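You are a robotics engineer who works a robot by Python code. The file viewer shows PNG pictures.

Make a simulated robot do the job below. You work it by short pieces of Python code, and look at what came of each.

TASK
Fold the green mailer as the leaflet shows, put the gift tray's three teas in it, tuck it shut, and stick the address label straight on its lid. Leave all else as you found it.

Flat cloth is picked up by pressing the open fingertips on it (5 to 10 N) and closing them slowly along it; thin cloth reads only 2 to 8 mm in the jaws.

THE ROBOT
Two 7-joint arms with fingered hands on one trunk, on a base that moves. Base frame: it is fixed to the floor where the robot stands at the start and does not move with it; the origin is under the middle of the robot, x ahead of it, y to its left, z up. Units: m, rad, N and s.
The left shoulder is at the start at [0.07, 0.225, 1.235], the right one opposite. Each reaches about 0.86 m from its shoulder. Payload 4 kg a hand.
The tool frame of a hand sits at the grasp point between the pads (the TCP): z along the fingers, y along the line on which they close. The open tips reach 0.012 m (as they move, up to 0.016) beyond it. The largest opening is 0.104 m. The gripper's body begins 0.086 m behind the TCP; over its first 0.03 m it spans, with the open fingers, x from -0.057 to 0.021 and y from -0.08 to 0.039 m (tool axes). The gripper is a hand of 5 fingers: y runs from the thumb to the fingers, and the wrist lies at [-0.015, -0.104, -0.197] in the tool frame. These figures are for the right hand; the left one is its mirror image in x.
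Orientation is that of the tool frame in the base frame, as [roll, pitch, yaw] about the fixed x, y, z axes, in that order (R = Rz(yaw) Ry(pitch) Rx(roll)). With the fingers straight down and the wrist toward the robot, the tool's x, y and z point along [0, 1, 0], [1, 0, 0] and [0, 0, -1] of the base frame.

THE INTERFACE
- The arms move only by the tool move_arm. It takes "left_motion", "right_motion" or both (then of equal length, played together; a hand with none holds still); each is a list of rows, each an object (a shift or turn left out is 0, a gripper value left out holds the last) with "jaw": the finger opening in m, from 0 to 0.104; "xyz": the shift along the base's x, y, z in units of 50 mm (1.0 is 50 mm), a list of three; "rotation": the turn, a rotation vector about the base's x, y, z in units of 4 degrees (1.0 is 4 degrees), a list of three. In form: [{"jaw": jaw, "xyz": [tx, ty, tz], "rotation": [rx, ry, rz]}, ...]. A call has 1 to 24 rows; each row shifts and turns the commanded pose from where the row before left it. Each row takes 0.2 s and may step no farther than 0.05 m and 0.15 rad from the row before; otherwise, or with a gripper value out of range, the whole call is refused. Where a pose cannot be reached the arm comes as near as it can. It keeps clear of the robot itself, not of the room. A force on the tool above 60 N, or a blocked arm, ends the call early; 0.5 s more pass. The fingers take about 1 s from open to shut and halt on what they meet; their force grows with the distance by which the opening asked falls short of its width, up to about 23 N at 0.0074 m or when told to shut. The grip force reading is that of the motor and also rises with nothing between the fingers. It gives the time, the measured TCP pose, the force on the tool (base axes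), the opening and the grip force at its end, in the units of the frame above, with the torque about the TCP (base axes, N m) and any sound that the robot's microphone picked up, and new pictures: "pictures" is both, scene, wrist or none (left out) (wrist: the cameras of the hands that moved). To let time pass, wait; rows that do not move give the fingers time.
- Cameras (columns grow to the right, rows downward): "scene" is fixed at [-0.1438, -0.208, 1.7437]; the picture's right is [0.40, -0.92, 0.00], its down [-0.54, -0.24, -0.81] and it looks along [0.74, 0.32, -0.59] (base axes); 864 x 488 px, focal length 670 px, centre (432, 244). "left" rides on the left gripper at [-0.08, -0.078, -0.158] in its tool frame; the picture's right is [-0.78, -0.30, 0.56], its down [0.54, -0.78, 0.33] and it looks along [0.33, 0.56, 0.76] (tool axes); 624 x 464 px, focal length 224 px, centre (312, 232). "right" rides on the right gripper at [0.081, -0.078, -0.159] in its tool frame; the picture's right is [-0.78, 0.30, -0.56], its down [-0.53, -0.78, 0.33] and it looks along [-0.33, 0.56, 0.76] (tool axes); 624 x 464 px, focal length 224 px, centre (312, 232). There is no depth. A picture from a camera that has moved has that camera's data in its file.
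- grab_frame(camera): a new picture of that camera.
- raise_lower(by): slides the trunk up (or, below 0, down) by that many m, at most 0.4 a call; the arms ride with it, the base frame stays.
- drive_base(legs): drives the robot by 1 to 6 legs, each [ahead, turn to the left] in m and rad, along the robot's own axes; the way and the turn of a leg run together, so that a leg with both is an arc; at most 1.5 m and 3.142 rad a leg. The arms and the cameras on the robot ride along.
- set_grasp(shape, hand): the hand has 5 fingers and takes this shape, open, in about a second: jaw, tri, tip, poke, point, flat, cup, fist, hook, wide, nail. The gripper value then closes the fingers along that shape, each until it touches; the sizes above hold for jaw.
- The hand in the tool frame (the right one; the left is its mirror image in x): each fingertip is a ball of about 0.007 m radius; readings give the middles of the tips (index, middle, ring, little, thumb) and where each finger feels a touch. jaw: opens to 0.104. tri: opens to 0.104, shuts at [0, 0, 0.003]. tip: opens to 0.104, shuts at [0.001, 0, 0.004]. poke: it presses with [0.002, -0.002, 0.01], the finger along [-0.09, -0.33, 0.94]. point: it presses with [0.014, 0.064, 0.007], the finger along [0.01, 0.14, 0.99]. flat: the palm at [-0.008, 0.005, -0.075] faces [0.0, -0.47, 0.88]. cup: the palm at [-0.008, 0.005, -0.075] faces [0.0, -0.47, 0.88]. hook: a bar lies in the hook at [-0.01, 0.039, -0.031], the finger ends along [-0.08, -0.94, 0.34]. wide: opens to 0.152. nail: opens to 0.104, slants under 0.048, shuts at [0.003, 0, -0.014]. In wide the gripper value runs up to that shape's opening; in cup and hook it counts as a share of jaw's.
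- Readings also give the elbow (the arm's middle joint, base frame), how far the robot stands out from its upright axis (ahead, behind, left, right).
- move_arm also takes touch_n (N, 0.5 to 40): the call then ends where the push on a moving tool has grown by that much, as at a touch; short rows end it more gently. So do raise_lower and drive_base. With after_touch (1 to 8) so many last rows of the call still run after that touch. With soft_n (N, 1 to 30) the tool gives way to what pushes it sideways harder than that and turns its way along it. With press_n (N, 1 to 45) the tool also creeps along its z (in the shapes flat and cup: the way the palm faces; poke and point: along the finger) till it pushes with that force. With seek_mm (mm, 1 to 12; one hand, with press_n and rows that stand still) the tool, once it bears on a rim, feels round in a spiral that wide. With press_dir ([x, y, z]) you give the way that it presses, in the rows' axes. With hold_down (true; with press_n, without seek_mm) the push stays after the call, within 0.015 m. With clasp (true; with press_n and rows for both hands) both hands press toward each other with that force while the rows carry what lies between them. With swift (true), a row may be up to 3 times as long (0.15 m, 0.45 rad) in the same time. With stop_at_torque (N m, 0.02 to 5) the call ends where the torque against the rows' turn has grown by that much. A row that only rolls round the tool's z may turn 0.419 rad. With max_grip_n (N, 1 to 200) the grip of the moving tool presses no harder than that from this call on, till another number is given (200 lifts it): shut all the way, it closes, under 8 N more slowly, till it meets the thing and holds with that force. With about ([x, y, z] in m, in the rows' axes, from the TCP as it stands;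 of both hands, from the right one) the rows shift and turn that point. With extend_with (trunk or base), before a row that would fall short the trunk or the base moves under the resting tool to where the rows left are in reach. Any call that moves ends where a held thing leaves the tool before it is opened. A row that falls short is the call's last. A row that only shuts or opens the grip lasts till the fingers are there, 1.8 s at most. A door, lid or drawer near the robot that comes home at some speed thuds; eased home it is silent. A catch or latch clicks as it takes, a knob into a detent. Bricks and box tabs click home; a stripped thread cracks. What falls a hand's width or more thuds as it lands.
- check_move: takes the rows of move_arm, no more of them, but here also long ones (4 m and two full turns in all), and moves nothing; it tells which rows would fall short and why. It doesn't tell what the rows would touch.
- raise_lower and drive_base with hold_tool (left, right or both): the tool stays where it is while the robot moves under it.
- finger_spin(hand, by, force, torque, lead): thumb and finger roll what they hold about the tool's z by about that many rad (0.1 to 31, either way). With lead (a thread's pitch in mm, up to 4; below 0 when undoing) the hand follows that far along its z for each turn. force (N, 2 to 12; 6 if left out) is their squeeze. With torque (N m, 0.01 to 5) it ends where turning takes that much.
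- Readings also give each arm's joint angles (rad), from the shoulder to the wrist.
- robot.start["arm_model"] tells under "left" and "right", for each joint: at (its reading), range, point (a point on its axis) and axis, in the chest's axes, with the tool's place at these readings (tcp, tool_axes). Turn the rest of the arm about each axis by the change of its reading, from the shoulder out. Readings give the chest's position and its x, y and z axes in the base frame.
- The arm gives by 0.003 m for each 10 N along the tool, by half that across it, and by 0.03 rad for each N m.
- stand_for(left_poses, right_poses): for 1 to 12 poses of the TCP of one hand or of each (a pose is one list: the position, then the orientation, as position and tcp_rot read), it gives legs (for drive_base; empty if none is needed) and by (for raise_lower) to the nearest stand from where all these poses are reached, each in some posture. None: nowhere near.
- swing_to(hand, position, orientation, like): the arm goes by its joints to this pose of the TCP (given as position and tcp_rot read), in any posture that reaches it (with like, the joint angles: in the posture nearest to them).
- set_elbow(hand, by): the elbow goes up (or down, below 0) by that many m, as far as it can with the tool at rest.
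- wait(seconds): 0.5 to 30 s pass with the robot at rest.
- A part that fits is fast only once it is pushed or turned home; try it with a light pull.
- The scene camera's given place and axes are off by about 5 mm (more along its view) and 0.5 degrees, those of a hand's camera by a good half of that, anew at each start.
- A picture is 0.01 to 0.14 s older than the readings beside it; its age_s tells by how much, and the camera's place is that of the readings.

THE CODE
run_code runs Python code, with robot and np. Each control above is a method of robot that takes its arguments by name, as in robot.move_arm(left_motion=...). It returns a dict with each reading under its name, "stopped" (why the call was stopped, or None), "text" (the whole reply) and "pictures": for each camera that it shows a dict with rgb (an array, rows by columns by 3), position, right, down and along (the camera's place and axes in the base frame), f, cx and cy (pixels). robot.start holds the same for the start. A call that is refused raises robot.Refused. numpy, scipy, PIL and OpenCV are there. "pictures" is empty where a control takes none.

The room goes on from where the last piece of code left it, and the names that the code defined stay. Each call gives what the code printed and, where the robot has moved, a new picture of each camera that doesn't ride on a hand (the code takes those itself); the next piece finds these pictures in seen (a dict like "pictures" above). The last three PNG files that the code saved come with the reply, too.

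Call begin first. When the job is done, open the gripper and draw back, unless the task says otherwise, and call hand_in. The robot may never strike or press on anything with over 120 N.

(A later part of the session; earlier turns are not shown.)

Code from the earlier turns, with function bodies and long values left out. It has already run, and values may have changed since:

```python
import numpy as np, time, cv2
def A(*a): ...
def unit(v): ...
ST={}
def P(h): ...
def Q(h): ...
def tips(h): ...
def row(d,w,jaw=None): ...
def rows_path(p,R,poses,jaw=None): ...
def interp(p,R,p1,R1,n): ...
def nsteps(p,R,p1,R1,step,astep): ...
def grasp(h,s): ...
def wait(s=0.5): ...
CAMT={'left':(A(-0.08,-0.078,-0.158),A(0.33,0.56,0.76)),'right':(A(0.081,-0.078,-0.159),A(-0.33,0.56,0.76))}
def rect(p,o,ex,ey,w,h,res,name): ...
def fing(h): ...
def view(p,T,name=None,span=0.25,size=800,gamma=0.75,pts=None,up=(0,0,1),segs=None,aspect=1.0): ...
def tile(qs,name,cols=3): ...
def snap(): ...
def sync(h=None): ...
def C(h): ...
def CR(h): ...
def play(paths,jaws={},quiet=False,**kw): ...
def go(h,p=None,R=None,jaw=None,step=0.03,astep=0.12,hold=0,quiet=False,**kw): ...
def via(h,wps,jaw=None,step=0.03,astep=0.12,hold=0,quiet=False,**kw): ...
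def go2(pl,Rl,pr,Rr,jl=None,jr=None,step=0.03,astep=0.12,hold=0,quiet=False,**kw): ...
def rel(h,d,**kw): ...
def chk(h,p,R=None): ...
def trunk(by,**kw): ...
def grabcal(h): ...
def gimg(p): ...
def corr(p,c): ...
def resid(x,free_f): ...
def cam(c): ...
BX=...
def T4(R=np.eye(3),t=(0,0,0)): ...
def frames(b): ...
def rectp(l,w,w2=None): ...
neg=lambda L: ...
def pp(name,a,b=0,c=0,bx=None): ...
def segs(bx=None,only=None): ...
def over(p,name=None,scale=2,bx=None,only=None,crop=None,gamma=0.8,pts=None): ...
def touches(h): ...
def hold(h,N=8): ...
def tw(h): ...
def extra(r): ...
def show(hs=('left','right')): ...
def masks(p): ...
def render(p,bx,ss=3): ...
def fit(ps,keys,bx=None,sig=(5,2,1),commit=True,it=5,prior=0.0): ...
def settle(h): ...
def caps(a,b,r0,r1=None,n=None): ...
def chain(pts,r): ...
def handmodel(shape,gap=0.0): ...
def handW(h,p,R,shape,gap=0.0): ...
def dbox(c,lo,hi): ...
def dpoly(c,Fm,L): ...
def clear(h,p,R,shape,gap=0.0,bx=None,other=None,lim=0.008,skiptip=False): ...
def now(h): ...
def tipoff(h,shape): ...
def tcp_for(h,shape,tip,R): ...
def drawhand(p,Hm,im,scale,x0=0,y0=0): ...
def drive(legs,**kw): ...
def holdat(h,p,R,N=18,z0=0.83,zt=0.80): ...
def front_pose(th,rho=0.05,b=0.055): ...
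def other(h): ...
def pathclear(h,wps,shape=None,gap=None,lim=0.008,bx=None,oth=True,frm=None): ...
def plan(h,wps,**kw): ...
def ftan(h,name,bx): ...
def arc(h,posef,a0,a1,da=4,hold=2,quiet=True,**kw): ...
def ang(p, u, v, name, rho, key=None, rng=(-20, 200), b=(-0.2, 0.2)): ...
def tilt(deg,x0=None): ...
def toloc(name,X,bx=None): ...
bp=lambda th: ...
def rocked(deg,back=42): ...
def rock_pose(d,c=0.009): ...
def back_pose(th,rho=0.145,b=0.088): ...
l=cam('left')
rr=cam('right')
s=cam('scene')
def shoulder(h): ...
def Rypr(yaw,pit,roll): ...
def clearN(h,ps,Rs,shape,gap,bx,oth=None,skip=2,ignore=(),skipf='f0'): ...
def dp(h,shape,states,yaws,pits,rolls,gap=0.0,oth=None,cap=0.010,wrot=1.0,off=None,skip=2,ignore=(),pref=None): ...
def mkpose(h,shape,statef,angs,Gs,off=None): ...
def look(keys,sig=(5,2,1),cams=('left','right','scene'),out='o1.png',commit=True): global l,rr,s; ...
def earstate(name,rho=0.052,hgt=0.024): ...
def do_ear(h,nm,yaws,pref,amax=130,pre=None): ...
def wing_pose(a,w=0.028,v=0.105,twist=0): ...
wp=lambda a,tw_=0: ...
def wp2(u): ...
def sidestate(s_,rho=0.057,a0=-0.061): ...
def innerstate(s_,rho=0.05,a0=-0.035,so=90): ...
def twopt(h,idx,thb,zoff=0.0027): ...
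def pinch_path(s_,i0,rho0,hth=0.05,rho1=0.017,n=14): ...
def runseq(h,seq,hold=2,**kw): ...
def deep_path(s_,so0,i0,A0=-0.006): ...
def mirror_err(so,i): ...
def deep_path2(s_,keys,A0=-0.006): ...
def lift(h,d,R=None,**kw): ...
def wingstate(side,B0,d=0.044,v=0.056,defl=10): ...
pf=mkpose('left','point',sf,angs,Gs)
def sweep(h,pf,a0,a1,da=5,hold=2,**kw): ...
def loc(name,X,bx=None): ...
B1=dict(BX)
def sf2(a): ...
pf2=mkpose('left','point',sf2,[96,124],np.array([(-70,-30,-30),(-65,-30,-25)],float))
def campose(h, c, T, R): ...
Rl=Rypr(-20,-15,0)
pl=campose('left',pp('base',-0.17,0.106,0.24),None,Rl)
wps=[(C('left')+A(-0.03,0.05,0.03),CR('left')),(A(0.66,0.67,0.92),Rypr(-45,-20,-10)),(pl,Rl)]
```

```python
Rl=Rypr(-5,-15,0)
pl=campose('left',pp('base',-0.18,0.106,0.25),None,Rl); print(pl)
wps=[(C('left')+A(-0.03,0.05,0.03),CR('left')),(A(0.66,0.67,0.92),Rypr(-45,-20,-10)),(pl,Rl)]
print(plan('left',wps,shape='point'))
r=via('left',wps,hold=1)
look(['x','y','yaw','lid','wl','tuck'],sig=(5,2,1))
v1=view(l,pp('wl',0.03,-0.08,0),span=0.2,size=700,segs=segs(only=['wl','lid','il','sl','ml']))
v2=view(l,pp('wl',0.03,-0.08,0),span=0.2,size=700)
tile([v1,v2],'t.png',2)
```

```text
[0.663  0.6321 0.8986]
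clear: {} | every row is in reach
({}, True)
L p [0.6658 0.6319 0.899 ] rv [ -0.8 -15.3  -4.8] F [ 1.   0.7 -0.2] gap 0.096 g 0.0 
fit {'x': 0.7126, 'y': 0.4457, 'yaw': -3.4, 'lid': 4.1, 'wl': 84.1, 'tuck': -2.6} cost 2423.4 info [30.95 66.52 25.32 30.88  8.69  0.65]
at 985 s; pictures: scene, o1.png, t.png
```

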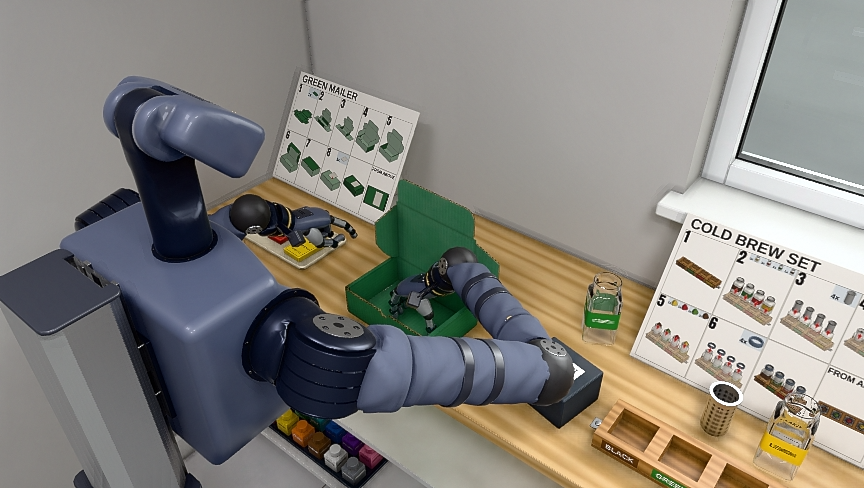

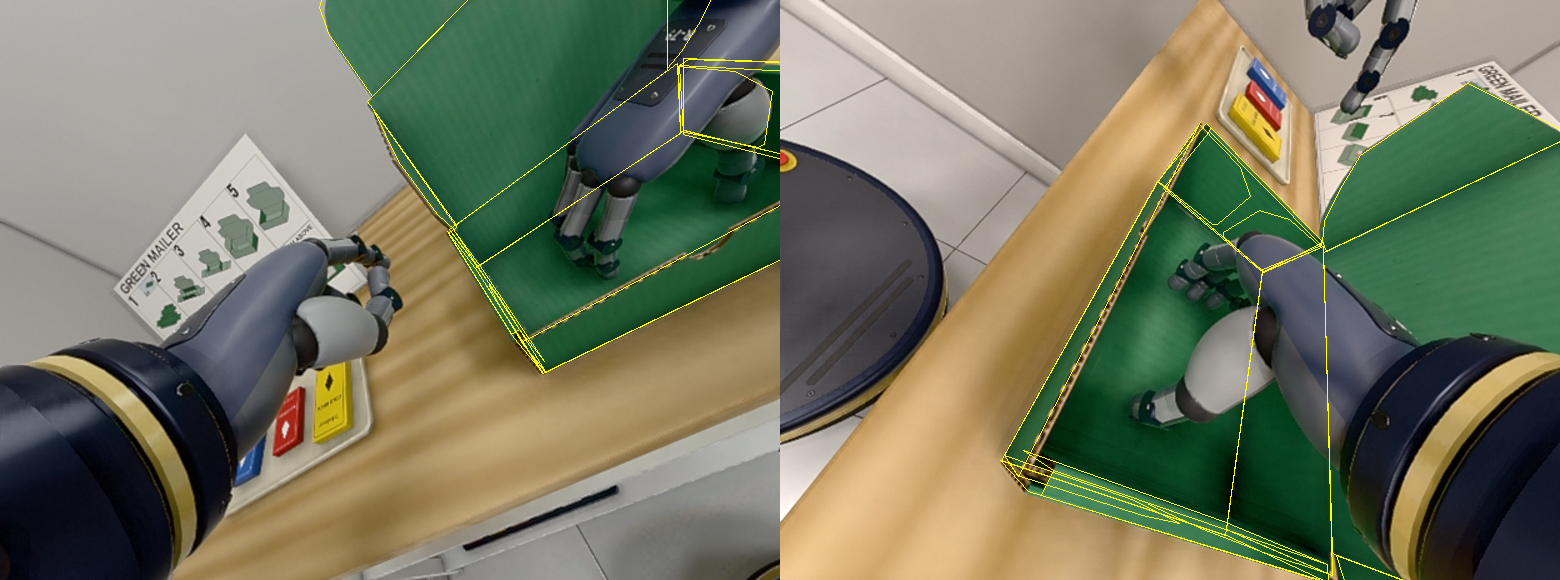

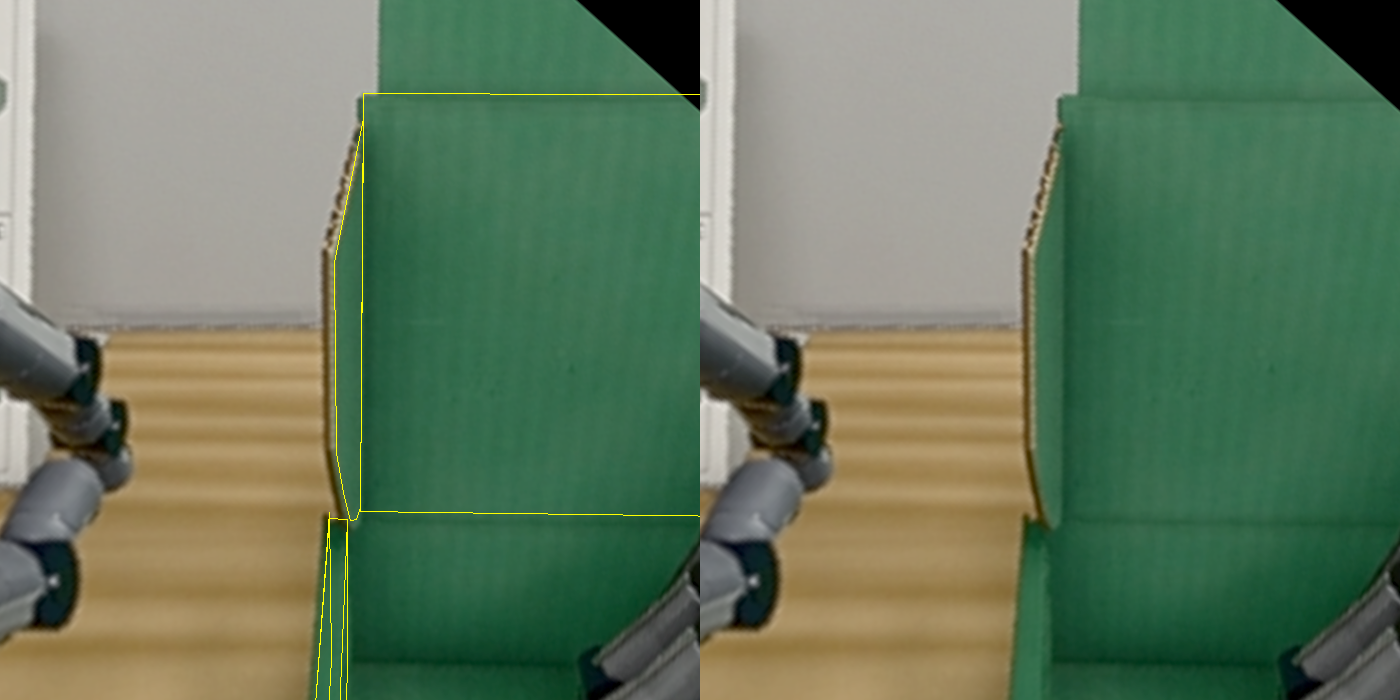

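```python
pf2=mkpose('left','point',sf2,[70,96,124,135],np.array([(-70,-30,-30),(-70,-30,-30),(-65,-30,-25),(-58,-30,-22)],float))
for a in (124,134):
    p,R,bx=pf2(a); print(a,np.round(p,3),clear('left',p,R,'point',bx=bx,other=now('right'),skiptip=True))
p,R,_=pf2(70)
wpsb=[(A(0.66,0.67,0.92),Rypr(-45,-20,-10)),(p+A(-0.02,0.04,0.03),R),(p,R)]
print(plan('left',wpsb,shape='point'))
r=via('left',wpsb)
r=sweep('left',pf2,70,133,da=4)
BX.update(wl=134)
look(['lid','wl'],sig=(3,1),out=None)
print(loc('wl',tw('left')['idx']))
r=sweep('left',pf2,133,70,da=6)
r=via('left',wps,hold=1)
BX.update(wl=90)
look(['lid','wl'],sig=(3,1),out=None)
v1=view(l,pp('wl',0.03,-0.08,0),span=0.2,size=700,segs=segs(only=['wl','lid','il','sl','ml']))
v2=view(l,pp('wl',0.03,-0.08,0),span=0.2,size=700)
tile([v1,v2],'t.png',2)
```

```text
124 [0.743 0.585 0.874] {}
134 [0.741 0.578 0.875] {}
clear: {} | every row is in reach
({}, True)
L p [0.7505 0.6224 0.8695] rv [-44.2  -7.7 -74.8] F [ 0.1 -1.   0.6] gap 0.096 g 0.0 
L p [0.7428 0.5793 0.874 ] rv [-35.7 -15.7 -63.2] F [-1.   3.1  0.1] gap 0.096 g 0.0 {'idx': [0.7639, 0.5217, 0.908]}
fit {'lid': 1.0, 'wl': 136.5} cost 2085.8 info [76.46 13.88]
[ 0.0408 -0.0585 -0.0044]
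L p [0.7499 0.6219 0.8684] rv [-44.   -7.7 -74.5] F [ 0.2  0.1 -0.1] gap 0.096 g 0.0 
L p [0.6669 0.6325 0.898 ] rv [ -0.9 -15.3  -4.7] F [-0.3 -0.4 -0.5] gap 0.096 g 0.1 
fit {'lid': 3.9, 'wl': 96.1} cost 2359.5 info [33.24  5.79]
at 999 s; pictures: scene, t.png
```

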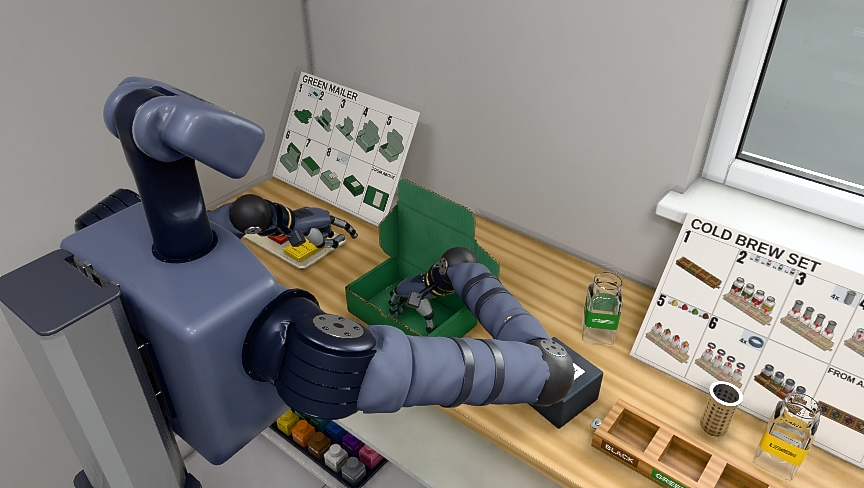

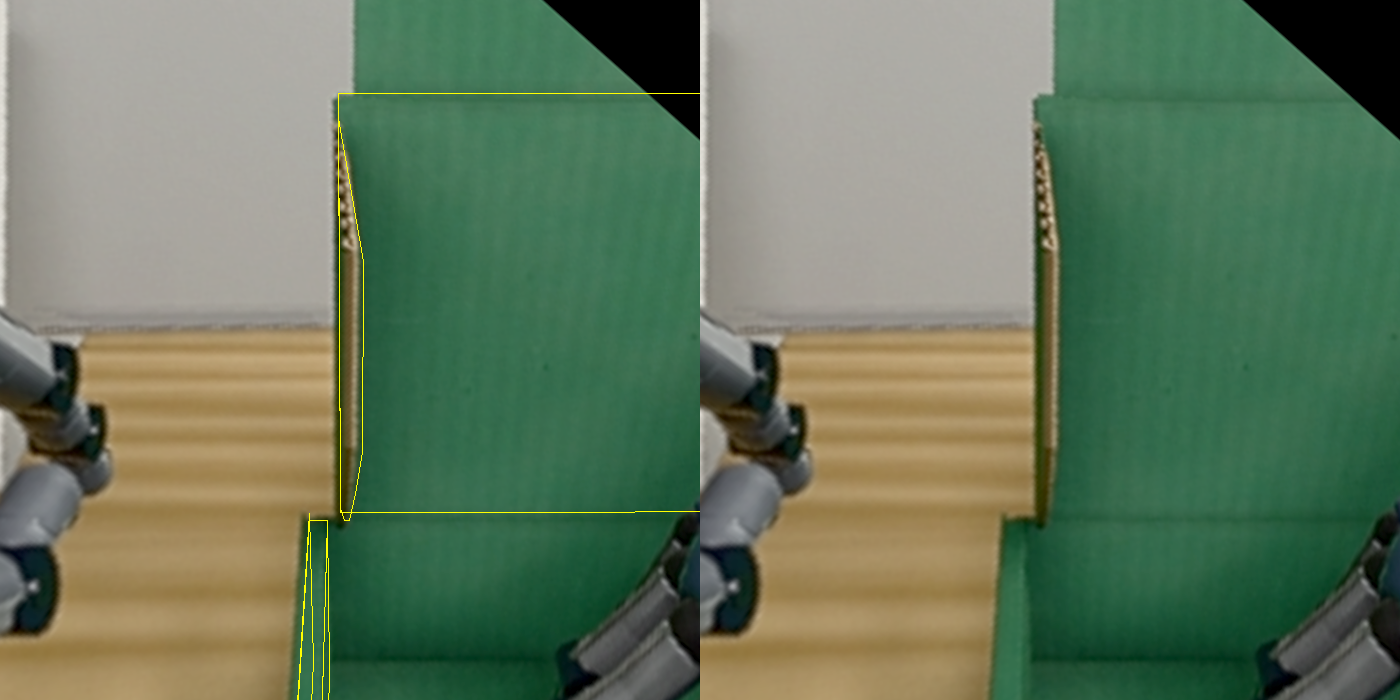

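```python
BX.update(wl=93,lid=3.5,tuck=-4,wr=-3)
for yaw in (-90,-70,-55,-45,-30):
  for a_,b_ in ((-0.022,0.025),(-0.015,0.01),(-0.01,0.0),(-0.015,-0.01)):
    ph=pp('base',a_,b_,0); ph[2]=0.7955; Rh=Rypr(yaw+BX['yaw'],0,0)
    c1=clear('left',ph,Rh,'jaw',0.075,bx={**BX,'tuck':100,'lid':12,'wr':135},lim=0.02)
    print(yaw,a_,b_,{k:v for k,v in c1.items() if 'table' not in k and 'base' not in k})
```

```text
-90 -0.022 0.025 {'cuff/lid': 17, 'cuff/tuck': -26, 'cuff/wl': -28}
-90 -0.015 0.01 {'cuff/lid': 6, 'cuff/tuck': -40, 'cuff/wl': -27}
-90 -0.01 0.0 {'cuff/lid': 1, 'cuff/tuck': -39, 'cuff/wl': -22}
-90 -0.015 -0.01 {'cuff/lid': 6, 'cuff/tuck': -40, 'cuff/wl': -13}
-70 -0.022 0.025 {'cuff/tuck': -6, 'cuff/wl': -8}
-70 -0.015 0.01 {'cuff/tuck': -16, 'cuff/wl': -8}
-70 -0.01 0.0 {'f3/back': 18, 'f3/lid': 17, 'cuff/tuck': -24, 'cuff/wl': -9}
-70 -0.015 -0.01 {'cuff/tuck': -19, 'cuff/wl': 0}
-55 -0.022 0.025 {'th/front': 13, 'cuff/tuck': 8, 'cuff/wl': 10}
-55 -0.015 0.01 {'th/front': 20, 'f3/back': 15, 'f3/lid': 15, 'cuff/tuck': 1, 'cuff/wl': 10}
-55 -0.01 0.0 {'f3/back': 10, 'f3/lid': 10, 'cuff/tuck': -3, 'cuff/wl': 11}
-55 -0.015 -0.01 {'th/front': 20, 'f3/back': 15, 'f3/lid': 15, 'cuff/tuck': 1}
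-45 -0.022 0.025 {'th/front': 6, 'f3/lid': 20, 'cuff/tuck': 17, 'palm/wl': 17}
-45 -0.015 0.01 {'th/front': 13, 'f3/back': 13, 'f3/lid': 13, 'cuff/tuck': 11}
-45 -0.01 0.0 {'th/front': 18, 'f3/back': 8, 'f3/lid': 8, 'cuff/tuck': 6}
-45 -0.015 -0.01 {'th/front': 13, 'f3/back': 13, 'f3/lid': 13, 'cuff/tuck': 11}
-30 -0.022 0.025 {'th/front': -1}
-30 -0.015 0.01 {'th/front': 6, 'f3/back': 13, 'f3/lid': 13}
-30 -0.01 0.0 {'th/front': 11, 'f3/back': 8, 'f3/lid': 8, 'cuff/tuck': 19}
-30 -0.015 -0.01 {'th/front': 6, 'f3/back': 13, 'f3/lid': 13}
at 999 s; pictures: none, as the robot has not moved
```

```python
ph=pp('base',-0.015,-0.003,0); ph[2]=0.7955; Rh=Rypr(-36+BX['yaw'],0,0)
print(clear('left',ph,Rh,'jaw',0.062,bx={**BX,'tuck':100,'lid':12,'wr':135},lim=0.02))
r=lift('right',A(0,0,0.012))
wr_=[(C('right')+A(0,0,0.11),CR('right')),(A(0.66,0.26,0.95),Rypr(80,0,0))]
print(plan('right',wr_,gap=0.08))
r=via('right',wr_)
r=grasp('left','jaw'); sync('left')
wl_=[(A(0.63,0.56,0.93),Rypr(-25,0,0)),(A(ph[0]-0.02,ph[1],0.91),Rh),(A(ph[0],ph[1],0.88),Rh)]
print(plan('left',wl_,gap=0.062))
print(ST['right']['el'])
```

```text
{'f1/table': 4, 'f1/base': 2, 'th/front': 13, 'f3/back': 16, 'f3/lid': 16, 'cuff/tuck': 19}
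  !! off by [-0.0009 -0.0038 -0.011 ] 0.5671987001618095
R p [0.6912 0.4229 0.7947] rv [ 0.2 -0.2 86.6] F [0.6 0.9 1.7] gap 0.0819 g 0.0 {'mid': [0.7037, 0.4721, 0.783]}
clear: {} | every row is in reach
({}, True)
  !! off by [-0.0016 -0.005  -0.0133] 0.9828293514582104
R p [0.6584 0.255  0.9367] rv [-0.1  1.  80.2] F [-0.  -0.6  0.4] gap 0.0802 g 0.0 
clear: {} | every row is in reach
({}, True)
[ 0.4466 -0.074   1.1031]
at 1004 s; pictures: scene
```

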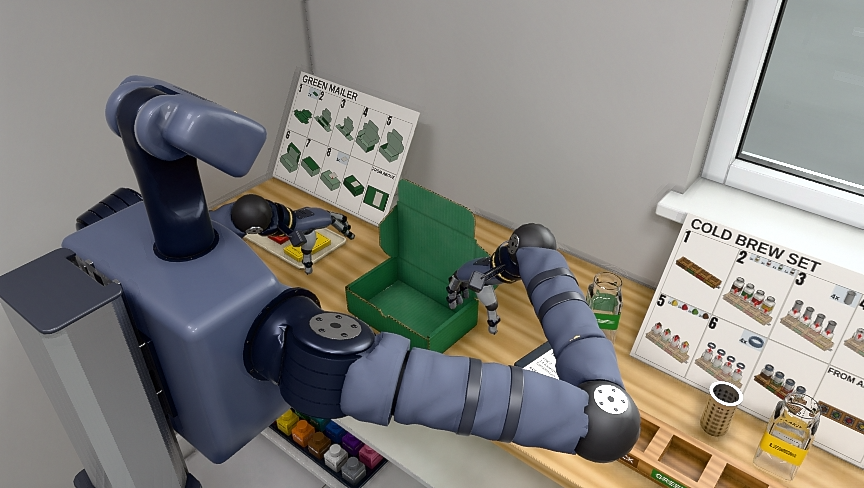

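```python
def lift(h,d,R=None,**kw):
    d=np.array(d,float); assert d.shape==(3,)
    tgt=P(h)+d; R=Q(h) if R is None else R
    sync(h); r=go(h,P(h)+unit(d)*0.018,Q(h),hold=1,quiet=True); sync(h)
    if np.linalg.norm(d)>0.015: r=go(h,tgt,R,**kw)
    return r
sync('right')
r=via('left',wl_,jaw=0.062)
r=holdat('left',ph,Rh,N=22)
look(['x','y','yaw','lid','wr','tuck'],sig=(3,1))
```

```text
L p [0.6969 0.4444 0.8828] rv [  0.1   0.1 -39.5] F [ 0.3  0.2 -0.2] gap 0.0625 g 0.0 
L p [0.6977 0.4436 0.7951] rv [ -0.   -0.1 -39.3] F [ 0.3 -0.   0.7] gap 0.063 g 0.1 {'idx': [0.7237, 0.4091, 0.7832]}
    stopped in row 5 (left hand): the force on the tool changed by as much as was asked 
L p [0.6986 0.4446 0.7949] rv [ -0.   -0.5 -39.1] F [ 0.3  1.  23.2] gap 0.0629 g 0.2 {'mid': [0.7328, 0.4273, 0.7836], 'thumb': [0.6618, 0.47, 0.7833]}
fit {'x': 0.7116, 'y': 0.446, 'yaw': -3.4, 'lid': 1.2, 'wr': 8.8, 'tuck': 9.9} cost 1297.0 info [29.5  17.85 13.15 44.71  0.43  4.38]
at 1012 s; pictures: scene, o1.png
```

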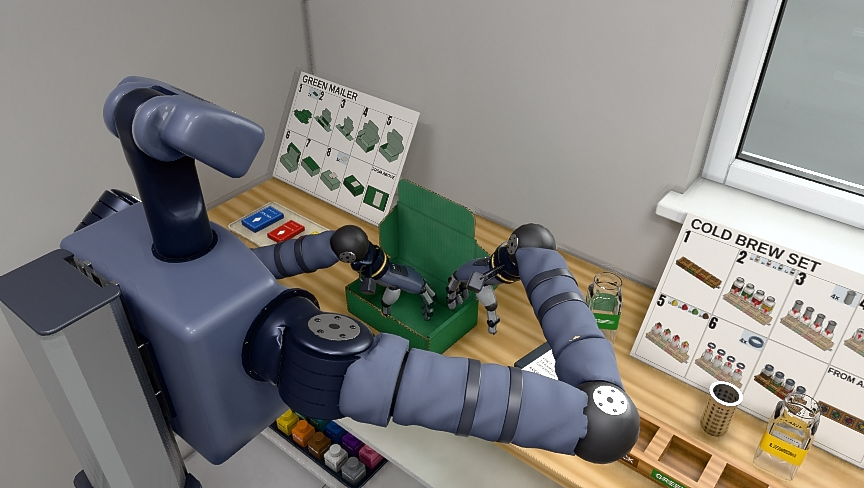

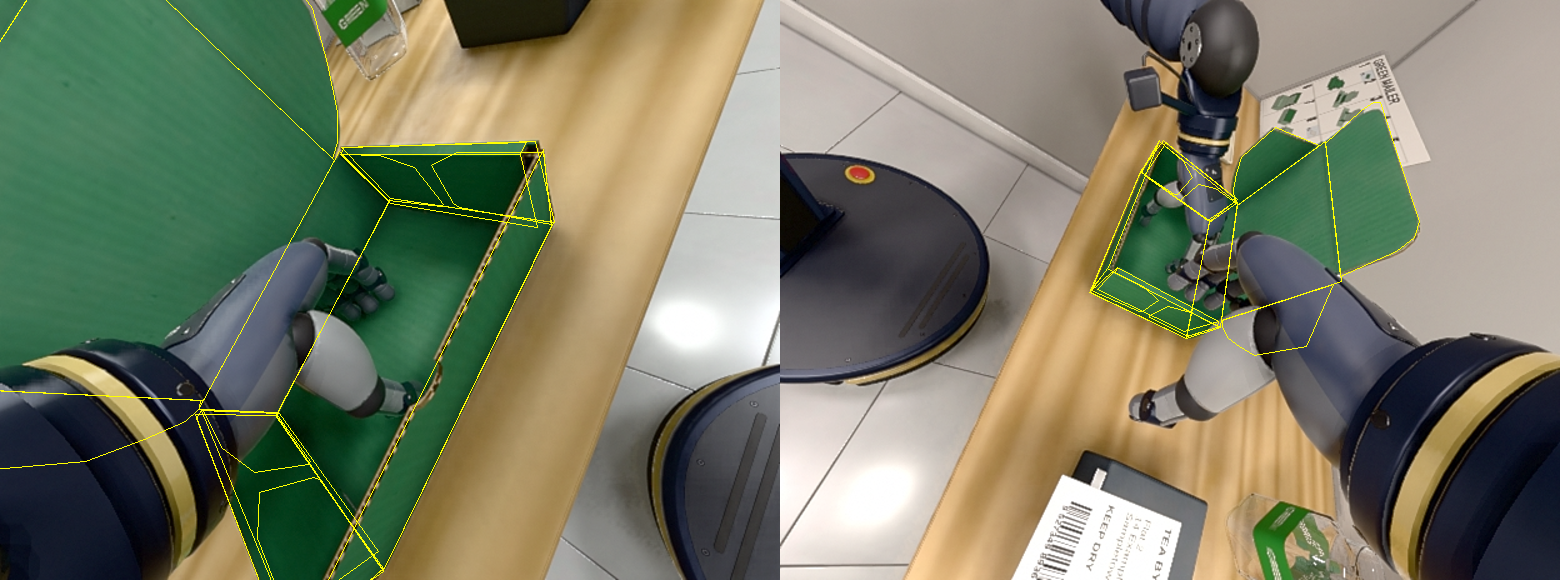

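```python
BX.update(wr=0,tuck=0,lid=3,x=0.7125)
B0=dict(BX); oth=now('left')
def sfr(a):
    bx=dict(B0); bx['wr']=a
    df=np.interp(a,[0,15,45,70,95,135],[0,10,11,8,5,1])
    bx['lid']=B0['lid']+df
    d=np.interp(a,[0,60,135],[0.044,0.043,0.041]); v=np.interp(a,[0,60,135],[0.056,0.058,0.062])
    return (dict(B0) if a<0 else bx),pp('wr',d,v,-0.009,bx)
angs=[-20,0,15,35,60,85,110,135]
Gs=dp('right','point',[sfr(a) for a in angs],range(40,121,10),range(-50,11,10),range(0,51,10),oth=oth,pref=(70,-20,25),skip=3)
pfr=mkpose('right','point',sfr,angs,Gs)
for a in angs:
    p,R,bx=pfr(a); print(a,np.round(p,3),clear('right',p,R,'point',bx=bx,other=oth,skiptip=True,lim=0.03), np.round(p+R@A(-0.015,-0.104,-0.197),3))
```

```text
dp [((70, 0, 30), 14), ((70, 0, 30), 5), ((70, -10, 30), 8), ((70, -20, 30), 10), ((70, -20, 30), 11), ((70, -30, 30), 11), ((60, -30, 30), 9), ((50, -30, 30), 7)]
-20 [0.793 0.234 0.899] {'cuff/leafR': 18, 'th/wr': 18} [0.862 0.098 1.062]
0 [0.778 0.229 0.898] {'cuff/leafR': 20, 'f0/wr': 5} [0.847 0.094 1.061]
15 [0.758 0.232 0.887] {'cuff/leafR': 29, 'f0/wr': 8} [0.818 0.071 1.029]
35 [0.744 0.241 0.874] {'f0/wr': 10} [0.796 0.058 0.992]
60 [0.731 0.253 0.873] {'f0/wr': 11} [0.783 0.07  0.99 ]
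85 [0.728 0.275 0.866] {'f0/wr': 11} [0.774 0.076 0.955]
110 [0.722 0.295 0.869] {'f0/lid': 29, 'f0/wr': 9} [0.732 0.091 0.959]
135 [0.724 0.315 0.873] {'f0/lid': 24, 'f0/wr': 7} [0.699 0.112 0.962]
at 1012 s; pictures: none, as the robot has not moved
```

```python
r=grasp('right','point'); sync('right')
p,R,_=pfr(-20)
wpr=[(A(0.68,0.19,0.96),Rypr(75,0,10)),(p+A(0.0,-0.045,0.05),R),(p,R)]
ok=plan('right',wpr,shape='point'); print(chk('right',wpr+[pfr(a)[:2] for a in angs[1:]]))
if ok[1] and all(v[0]>3 for v in ok[0].values()):
    r=via('right',wpr[:2]); print(ST['right']['el'])
    r=go('right',p,R,step=0.015)
    r=sweep('right',pfr,-20,15)
    r=sweep('right',pfr,15,45)
    BX.update(wr=40,lid=12)
    look(['x','y','yaw','lid','wr'],sig=(5,2,1))
    print(loc('wr',tw('right')['idx']))
```

```text
clear: {'cuff/leafR': (-16, 1)} | every row is in reach
every row is in reach
at 1014 s; pictures: scene
```

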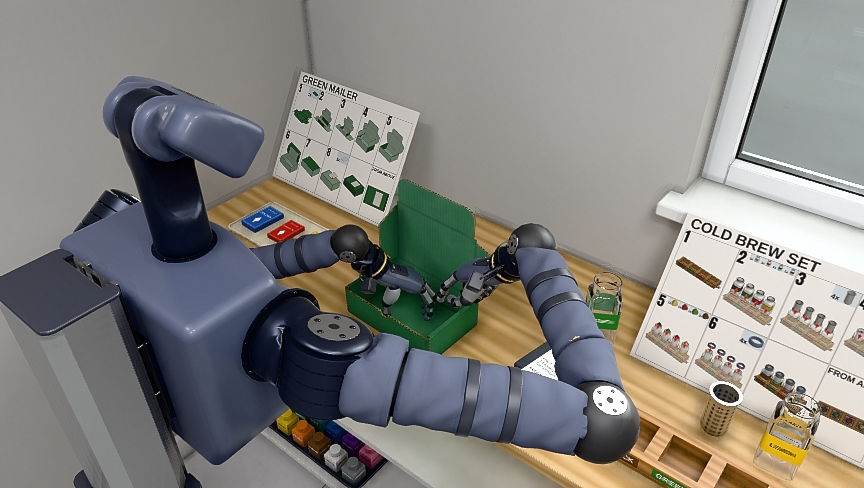

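```python
p,R,_=pfr(-20)
wpr=[(A(0.68,0.19,0.96),Rypr(72,0,10)),(p+A(-0.008,-0.035,0.04),Rypr(66,0,20)),(p+A(0.0,-0.01,0.01),Rypr(68,0,26)),(p,R)]
ok=plan('right',wpr,shape='point')
if ok[1] and all(v[0]>3 for v in ok[0].values()):
    r=via('right',wpr[:2]); print(ST['right']['el'])
    r=via('right',wpr[2:],step=0.015)
    r=sweep('right',pfr,-20,15)
    r=sweep('right',pfr,15,45)
    BX.update(wr=40,lid=12)
    look(['x','y','yaw','lid','wr'],sig=(5,2,1))
    print(loc('wr',tw('right')['idx']))
```

```text
clear: {} | every row is in reach
R p [0.7834 0.1975 0.9376] rv [17.9 11.7 65.4] F [ 0.9  1.  -0.5] gap 0.0 g 0.1 
[ 0.5166 -0.0134  1.0936]
R p [0.7923 0.2345 0.8995] rv [26.  18.  68.2] F [ 0.7  0.4 -0.6] gap 0.0 g 0.0 
R p [0.758  0.2309 0.8854] rv [32.2  9.5 70.7] F [ 2.4  0.1 -0.2] gap 0.0961 g 0.0 {'idx': [0.7644, 0.2976, 0.903]}
R p [0.738  0.2429 0.8731] rv [38.2  0.9 72.6] F [ 2.7 -0.9 -0.7] gap 0.0961 g 0.0 {'idx': [0.7413, 0.3082, 0.9005]}
fit {'x': 0.712, 'y': 0.4466, 'yaw': -3.5, 'lid': 15.8, 'wr': 47.9} cost 1116.3 info [39.01 16.08 17.17 89.27  0.39]
[ 0.0397  0.0594 -0.0057]
at 1021 s; pictures: scene, o1.png
```

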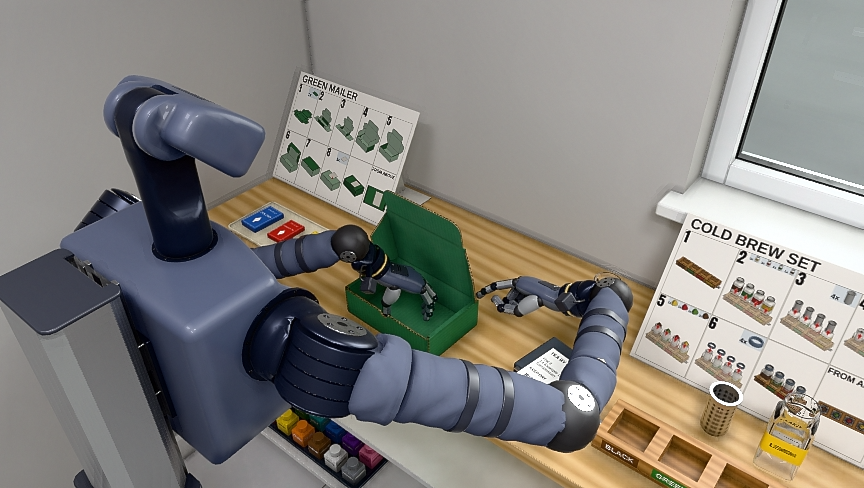

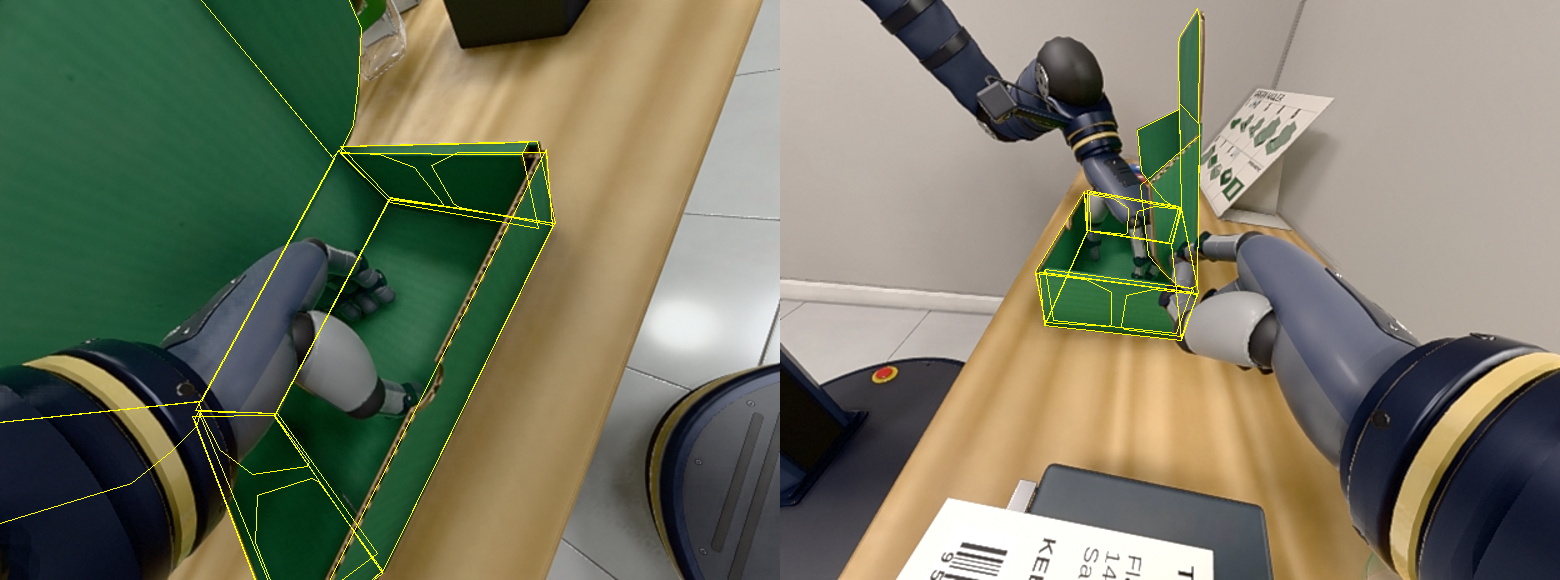

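```python
B0=dict(BX); B0['lid']=5
r=sweep('right',pfr,45,90)
r=sweep('right',pfr,90,124,da=4)
BX.update(wr=122,lid=7)
look(['x','y','yaw','lid','wr'],sig=(5,2,1))
print(loc('wr',tw('right')['idx']))
v1=view(s,pp('wr',0.03,0.08,0),span=0.3,size=700,segs=segs(only=['wr','lid']))
v2=view(l,pp('wr',0.03,0.06,0),span=0.25,size=700,segs=segs(only=['wr','lid']))
tile([v1,v2],'t.png',2)
```

```text
R p [0.7215 0.2779 0.8648] rv [43.9 -8.7 72.6] F [ 0.  -1.6  0. ] gap 0.0 g 0.0 {'idx': [0.7326, 0.3381, 0.9004]}
R p [0.7179 0.3064 0.8703] rv [ 41.7 -13.5  59.9] F [-0.3 -3.3 -0.7] gap 0.0961 g 0.1 {'idx': [0.7423, 0.3606, 0.9039]}
fit {'x': 0.7123, 'y': 0.4466, 'yaw': -3.4, 'lid': 4.5, 'wr': 122.0} cost 1250.1 info [40.92 28.24 20.17 79.34  0.  ]
[ 0.0447  0.0567 -0.0027]
at 1027 s; pictures: scene, o1.png, t.png
```

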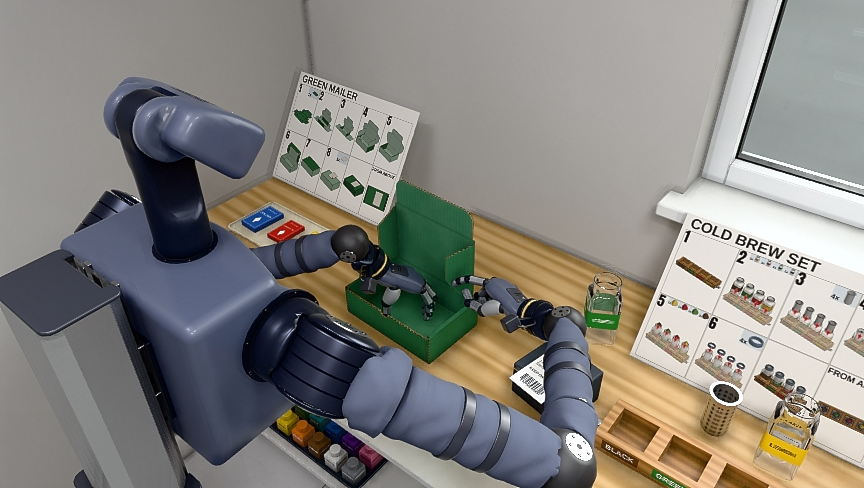

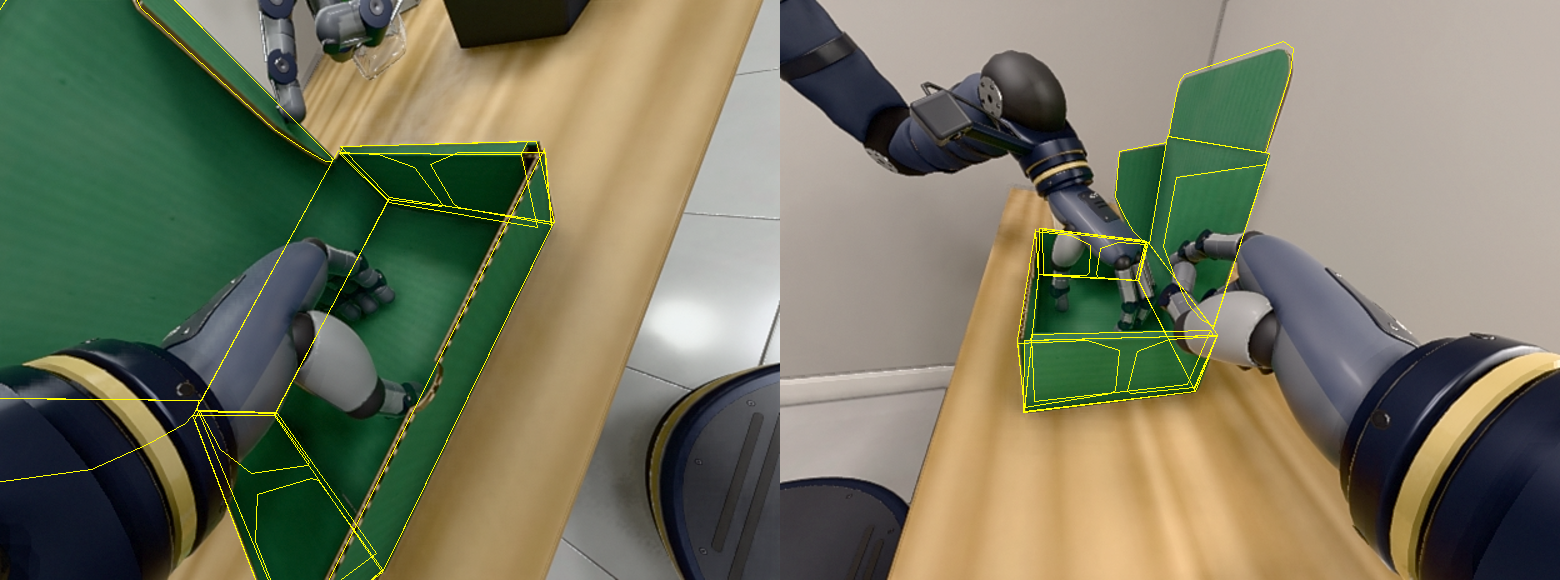

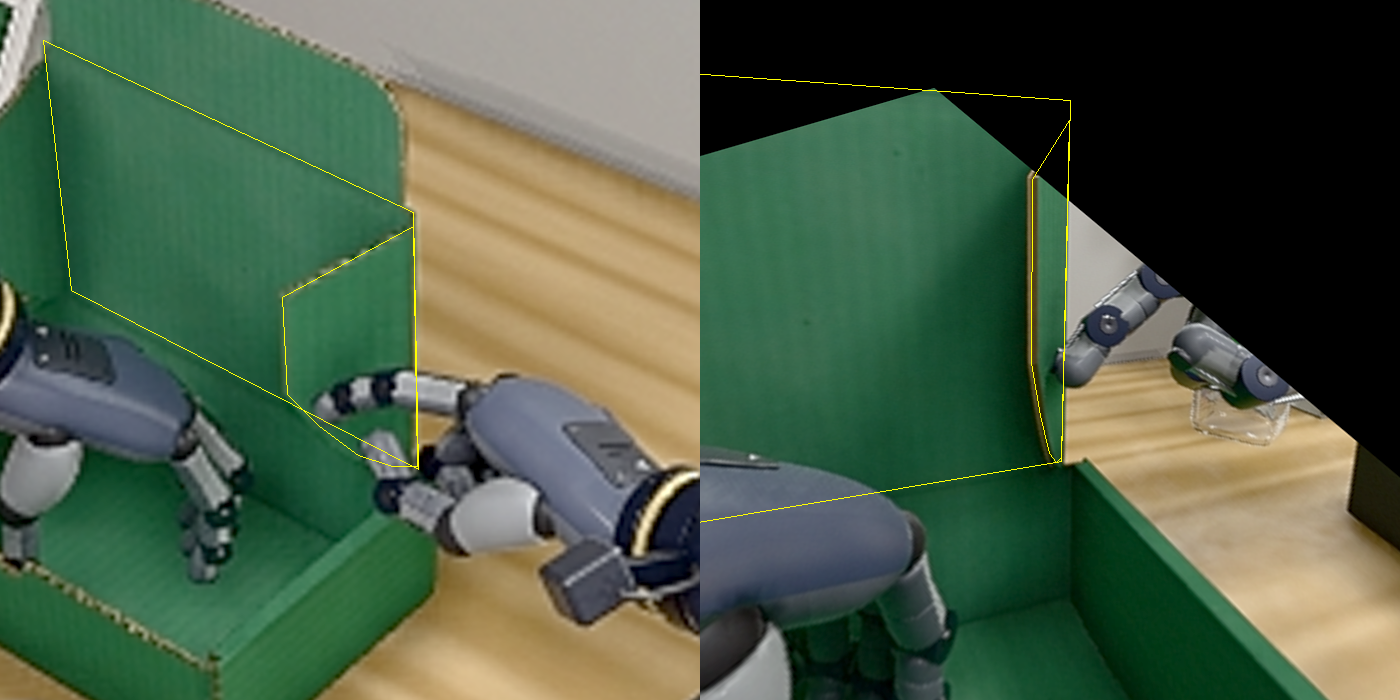

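```python
print(ST['right']['el'])
r=sweep('right',pfr,124,133,da=3)
BX.update(wr=131)
look(['lid'],sig=(2,1),out=None)
v1=view(l,pp('wr',0.03,0.06,0),span=0.2,size=500,segs=segs(only=['wr','lid']))
r=sweep('right',pfr,133,68,da=6)
print(ST['right']['el'])
BX.update(wr=90,lid=5)
Rr=Rypr(0,-15,0)
pr=campose('right',pp('base',-0.18,-0.106,0.25),None,Rr); print(pr)
wps=[(C('right')+A(-0.03,-0.03,0.04),CR('right')),(A(0.66,0.24,0.93),Rypr(45,-20,10)),(pr,Rr)]
ok=plan('right',wps,shape='point'); print(clear('right',pr,Rr,'point',other=now('left'),lim=0.03))
tile([v1],'t.png',1)
```

```text
[ 0.4369 -0.039   0.9956]
R p [0.721  0.3128 0.8709] rv [ 41.  -14.9  56.4] F [-1.2 -2.2  0.5] gap 0.0004 g 0.0 {'idx': [0.7487, 0.3657, 0.9063]}
fit {'lid': 1.7} cost 1342.9 info [68.66]
R p [0.7261 0.2594 0.8663] rv [40.2 -1.8 73.6] F [-0.5 -0.3  0.3] gap 0.0959 g 0.1 
[ 0.4796 -0.0146  1.0131]
[0.6427 0.2706 0.8976]
clear: {} | every row is in reach
{}
at 1031 s; pictures: scene, t.png
```

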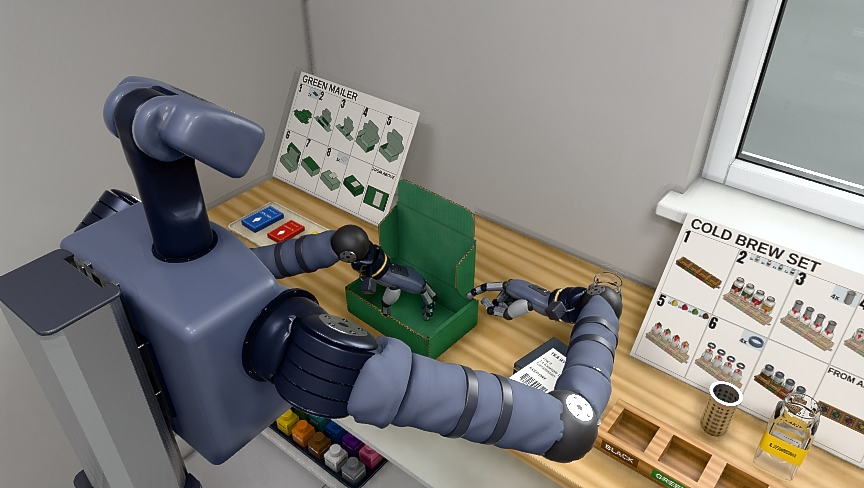

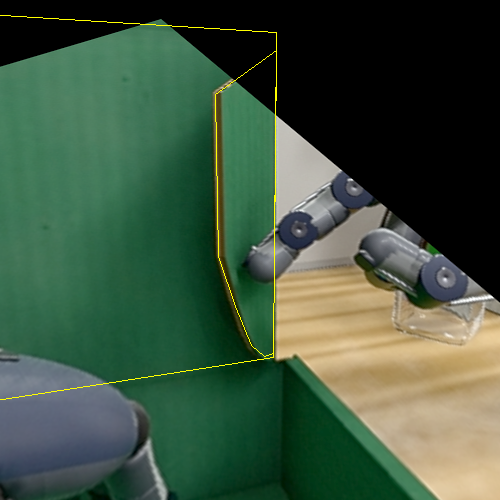

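```python
Rr=Rypr(0,-12,0)
pr=campose('right',pp('base',-0.16,-0.106,0.24),None,Rr); print(pr)
wps=[(C('right')+A(-0.03,-0.03,0.04),CR('right')),(A(0.66,0.24,0.93),Rypr(45,-20,10)),(pr,Rr)]
ok=plan('right',wps,shape='point')
r=via('right',wps,hold=1)
look(['x','y','yaw','lid','wr','tuck'],sig=(5,2,1),out=None)
v1=view(rr,pp('wr',0.03,0.08,0),span=0.2,size=700,segs=segs(only=['wr','lid','ir','sr','mr']))
v2=view(rr,pp('wr',0.03,0.08,0),span=0.2,size=700)
tile([v1,v2],'t.png',2); show()
```

```text
[0.6555 0.2694 0.8817]
clear: {} | every row is in reach
R p [0.6558 0.2686 0.8809] rv [  0.1 -12.1  -0.1] F [-0.2 -0.5 -0.5] gap 0.0959 g 0.2 
fit {'x': 0.7121, 'y': 0.4467, 'yaw': -3.4, 'lid': 3.4, 'wr': 89.7, 'tuck': -0.3} cost 1204.7 info [36.92 35.79 16.51 20.22 17.25  0.66]
L p [0.6983 0.4437 0.794 ] rv [ -0.2  -0.1 -39.4] F [-0.7  0.3 23.2] gap 0.0615 g 0.8 {'idx': [0.7223, 0.4111, 0.7835], 'mid': [0.732, 0.4255, 0.7828], 'thumb': [0.6616, 0.4694, 0.7822]}
R p [0.6558 0.2686 0.8809] rv [  0.1 -12.1  -0.1] F [-0.2 -0.5 -0.5] gap 0.0959 g 0.2
at 1035 s; pictures: scene, t.png
```

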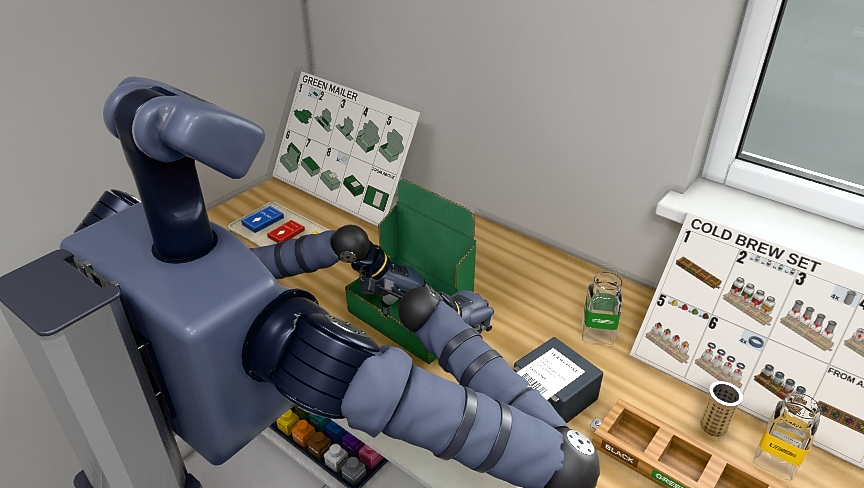

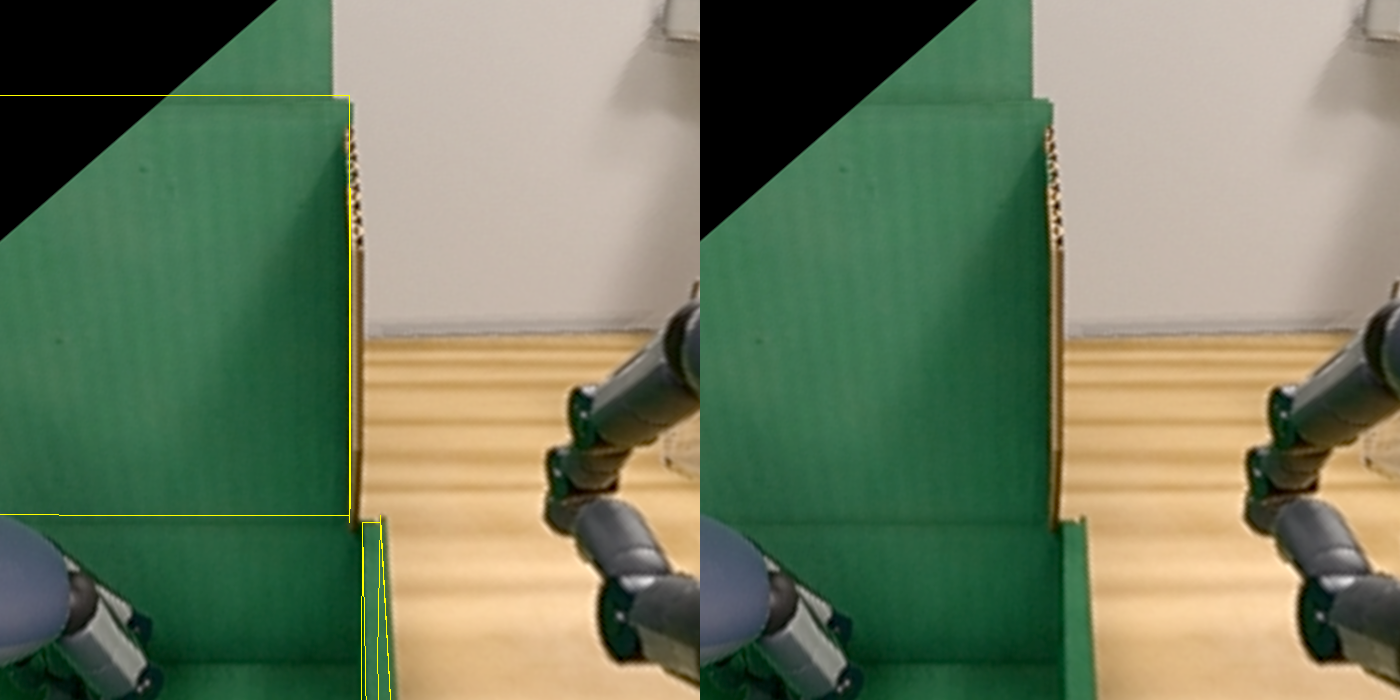

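```python
B0=dict(BX); B0['lid']=4.5
p,R,_=pfr(68)
wpsb=[(A(0.66,0.24,0.93),Rypr(45,-20,10)),(p+A(-0.02,-0.03,0.03),R),(p,R)]
ok=plan('right',wpsb,shape='point')
r=via('right',wpsb)
r=sweep('right',pfr,68,138,da=4)
BX.update(wr=135)
look(['lid'],sig=(2,1),out=None)
v0=view(l,pp('wr',0.03,0.06,0),span=0.2,size=700,segs=segs(only=['wr','lid']))
r=sweep('right',pfr,138,68,da=6)
r=via('right',wps,hold=1)
BX.update(wr=91,lid=3.4)
look(['lid'],sig=(2,1),out=None)
v1=view(rr,pp('wr',0.03,0.08,0),span=0.2,size=700,segs=segs(only=['wr','lid','ir','sr','mr']))
tile([v0,v1],'t.png',2)
```

```text
clear: {} | every row is in reach
R p [0.7273 0.2606 0.8679] rv [40.  -2.  73.6] F [ 0.3 -0.4 -0.2] gap 0.0959 g 0.1 
R p [0.7233 0.3172 0.8696] rv [ 40.7 -15.2  55.6] F [-1.5 -3.1 -0.2] gap 0.0002 g 0.2 {'idx': [0.7525, 0.3709, 0.9043]}
fit {'lid': -0.0} cost 1382.0 info [75.47]
R p [0.7271 0.2603 0.8685] rv [40.3 -2.  73.2] F [-0.1  0.2  0.1] gap 0.0962 g 0.1 
R p [0.6565 0.2692 0.8811] rv [ -0.2 -12.5  -0. ] F [-0.   0.4 -0.6] gap 0.0962 g 0.1 
fit {'lid': -0.6} cost 1464.4 info [16.91]
at 1049 s; pictures: scene, t.png
```

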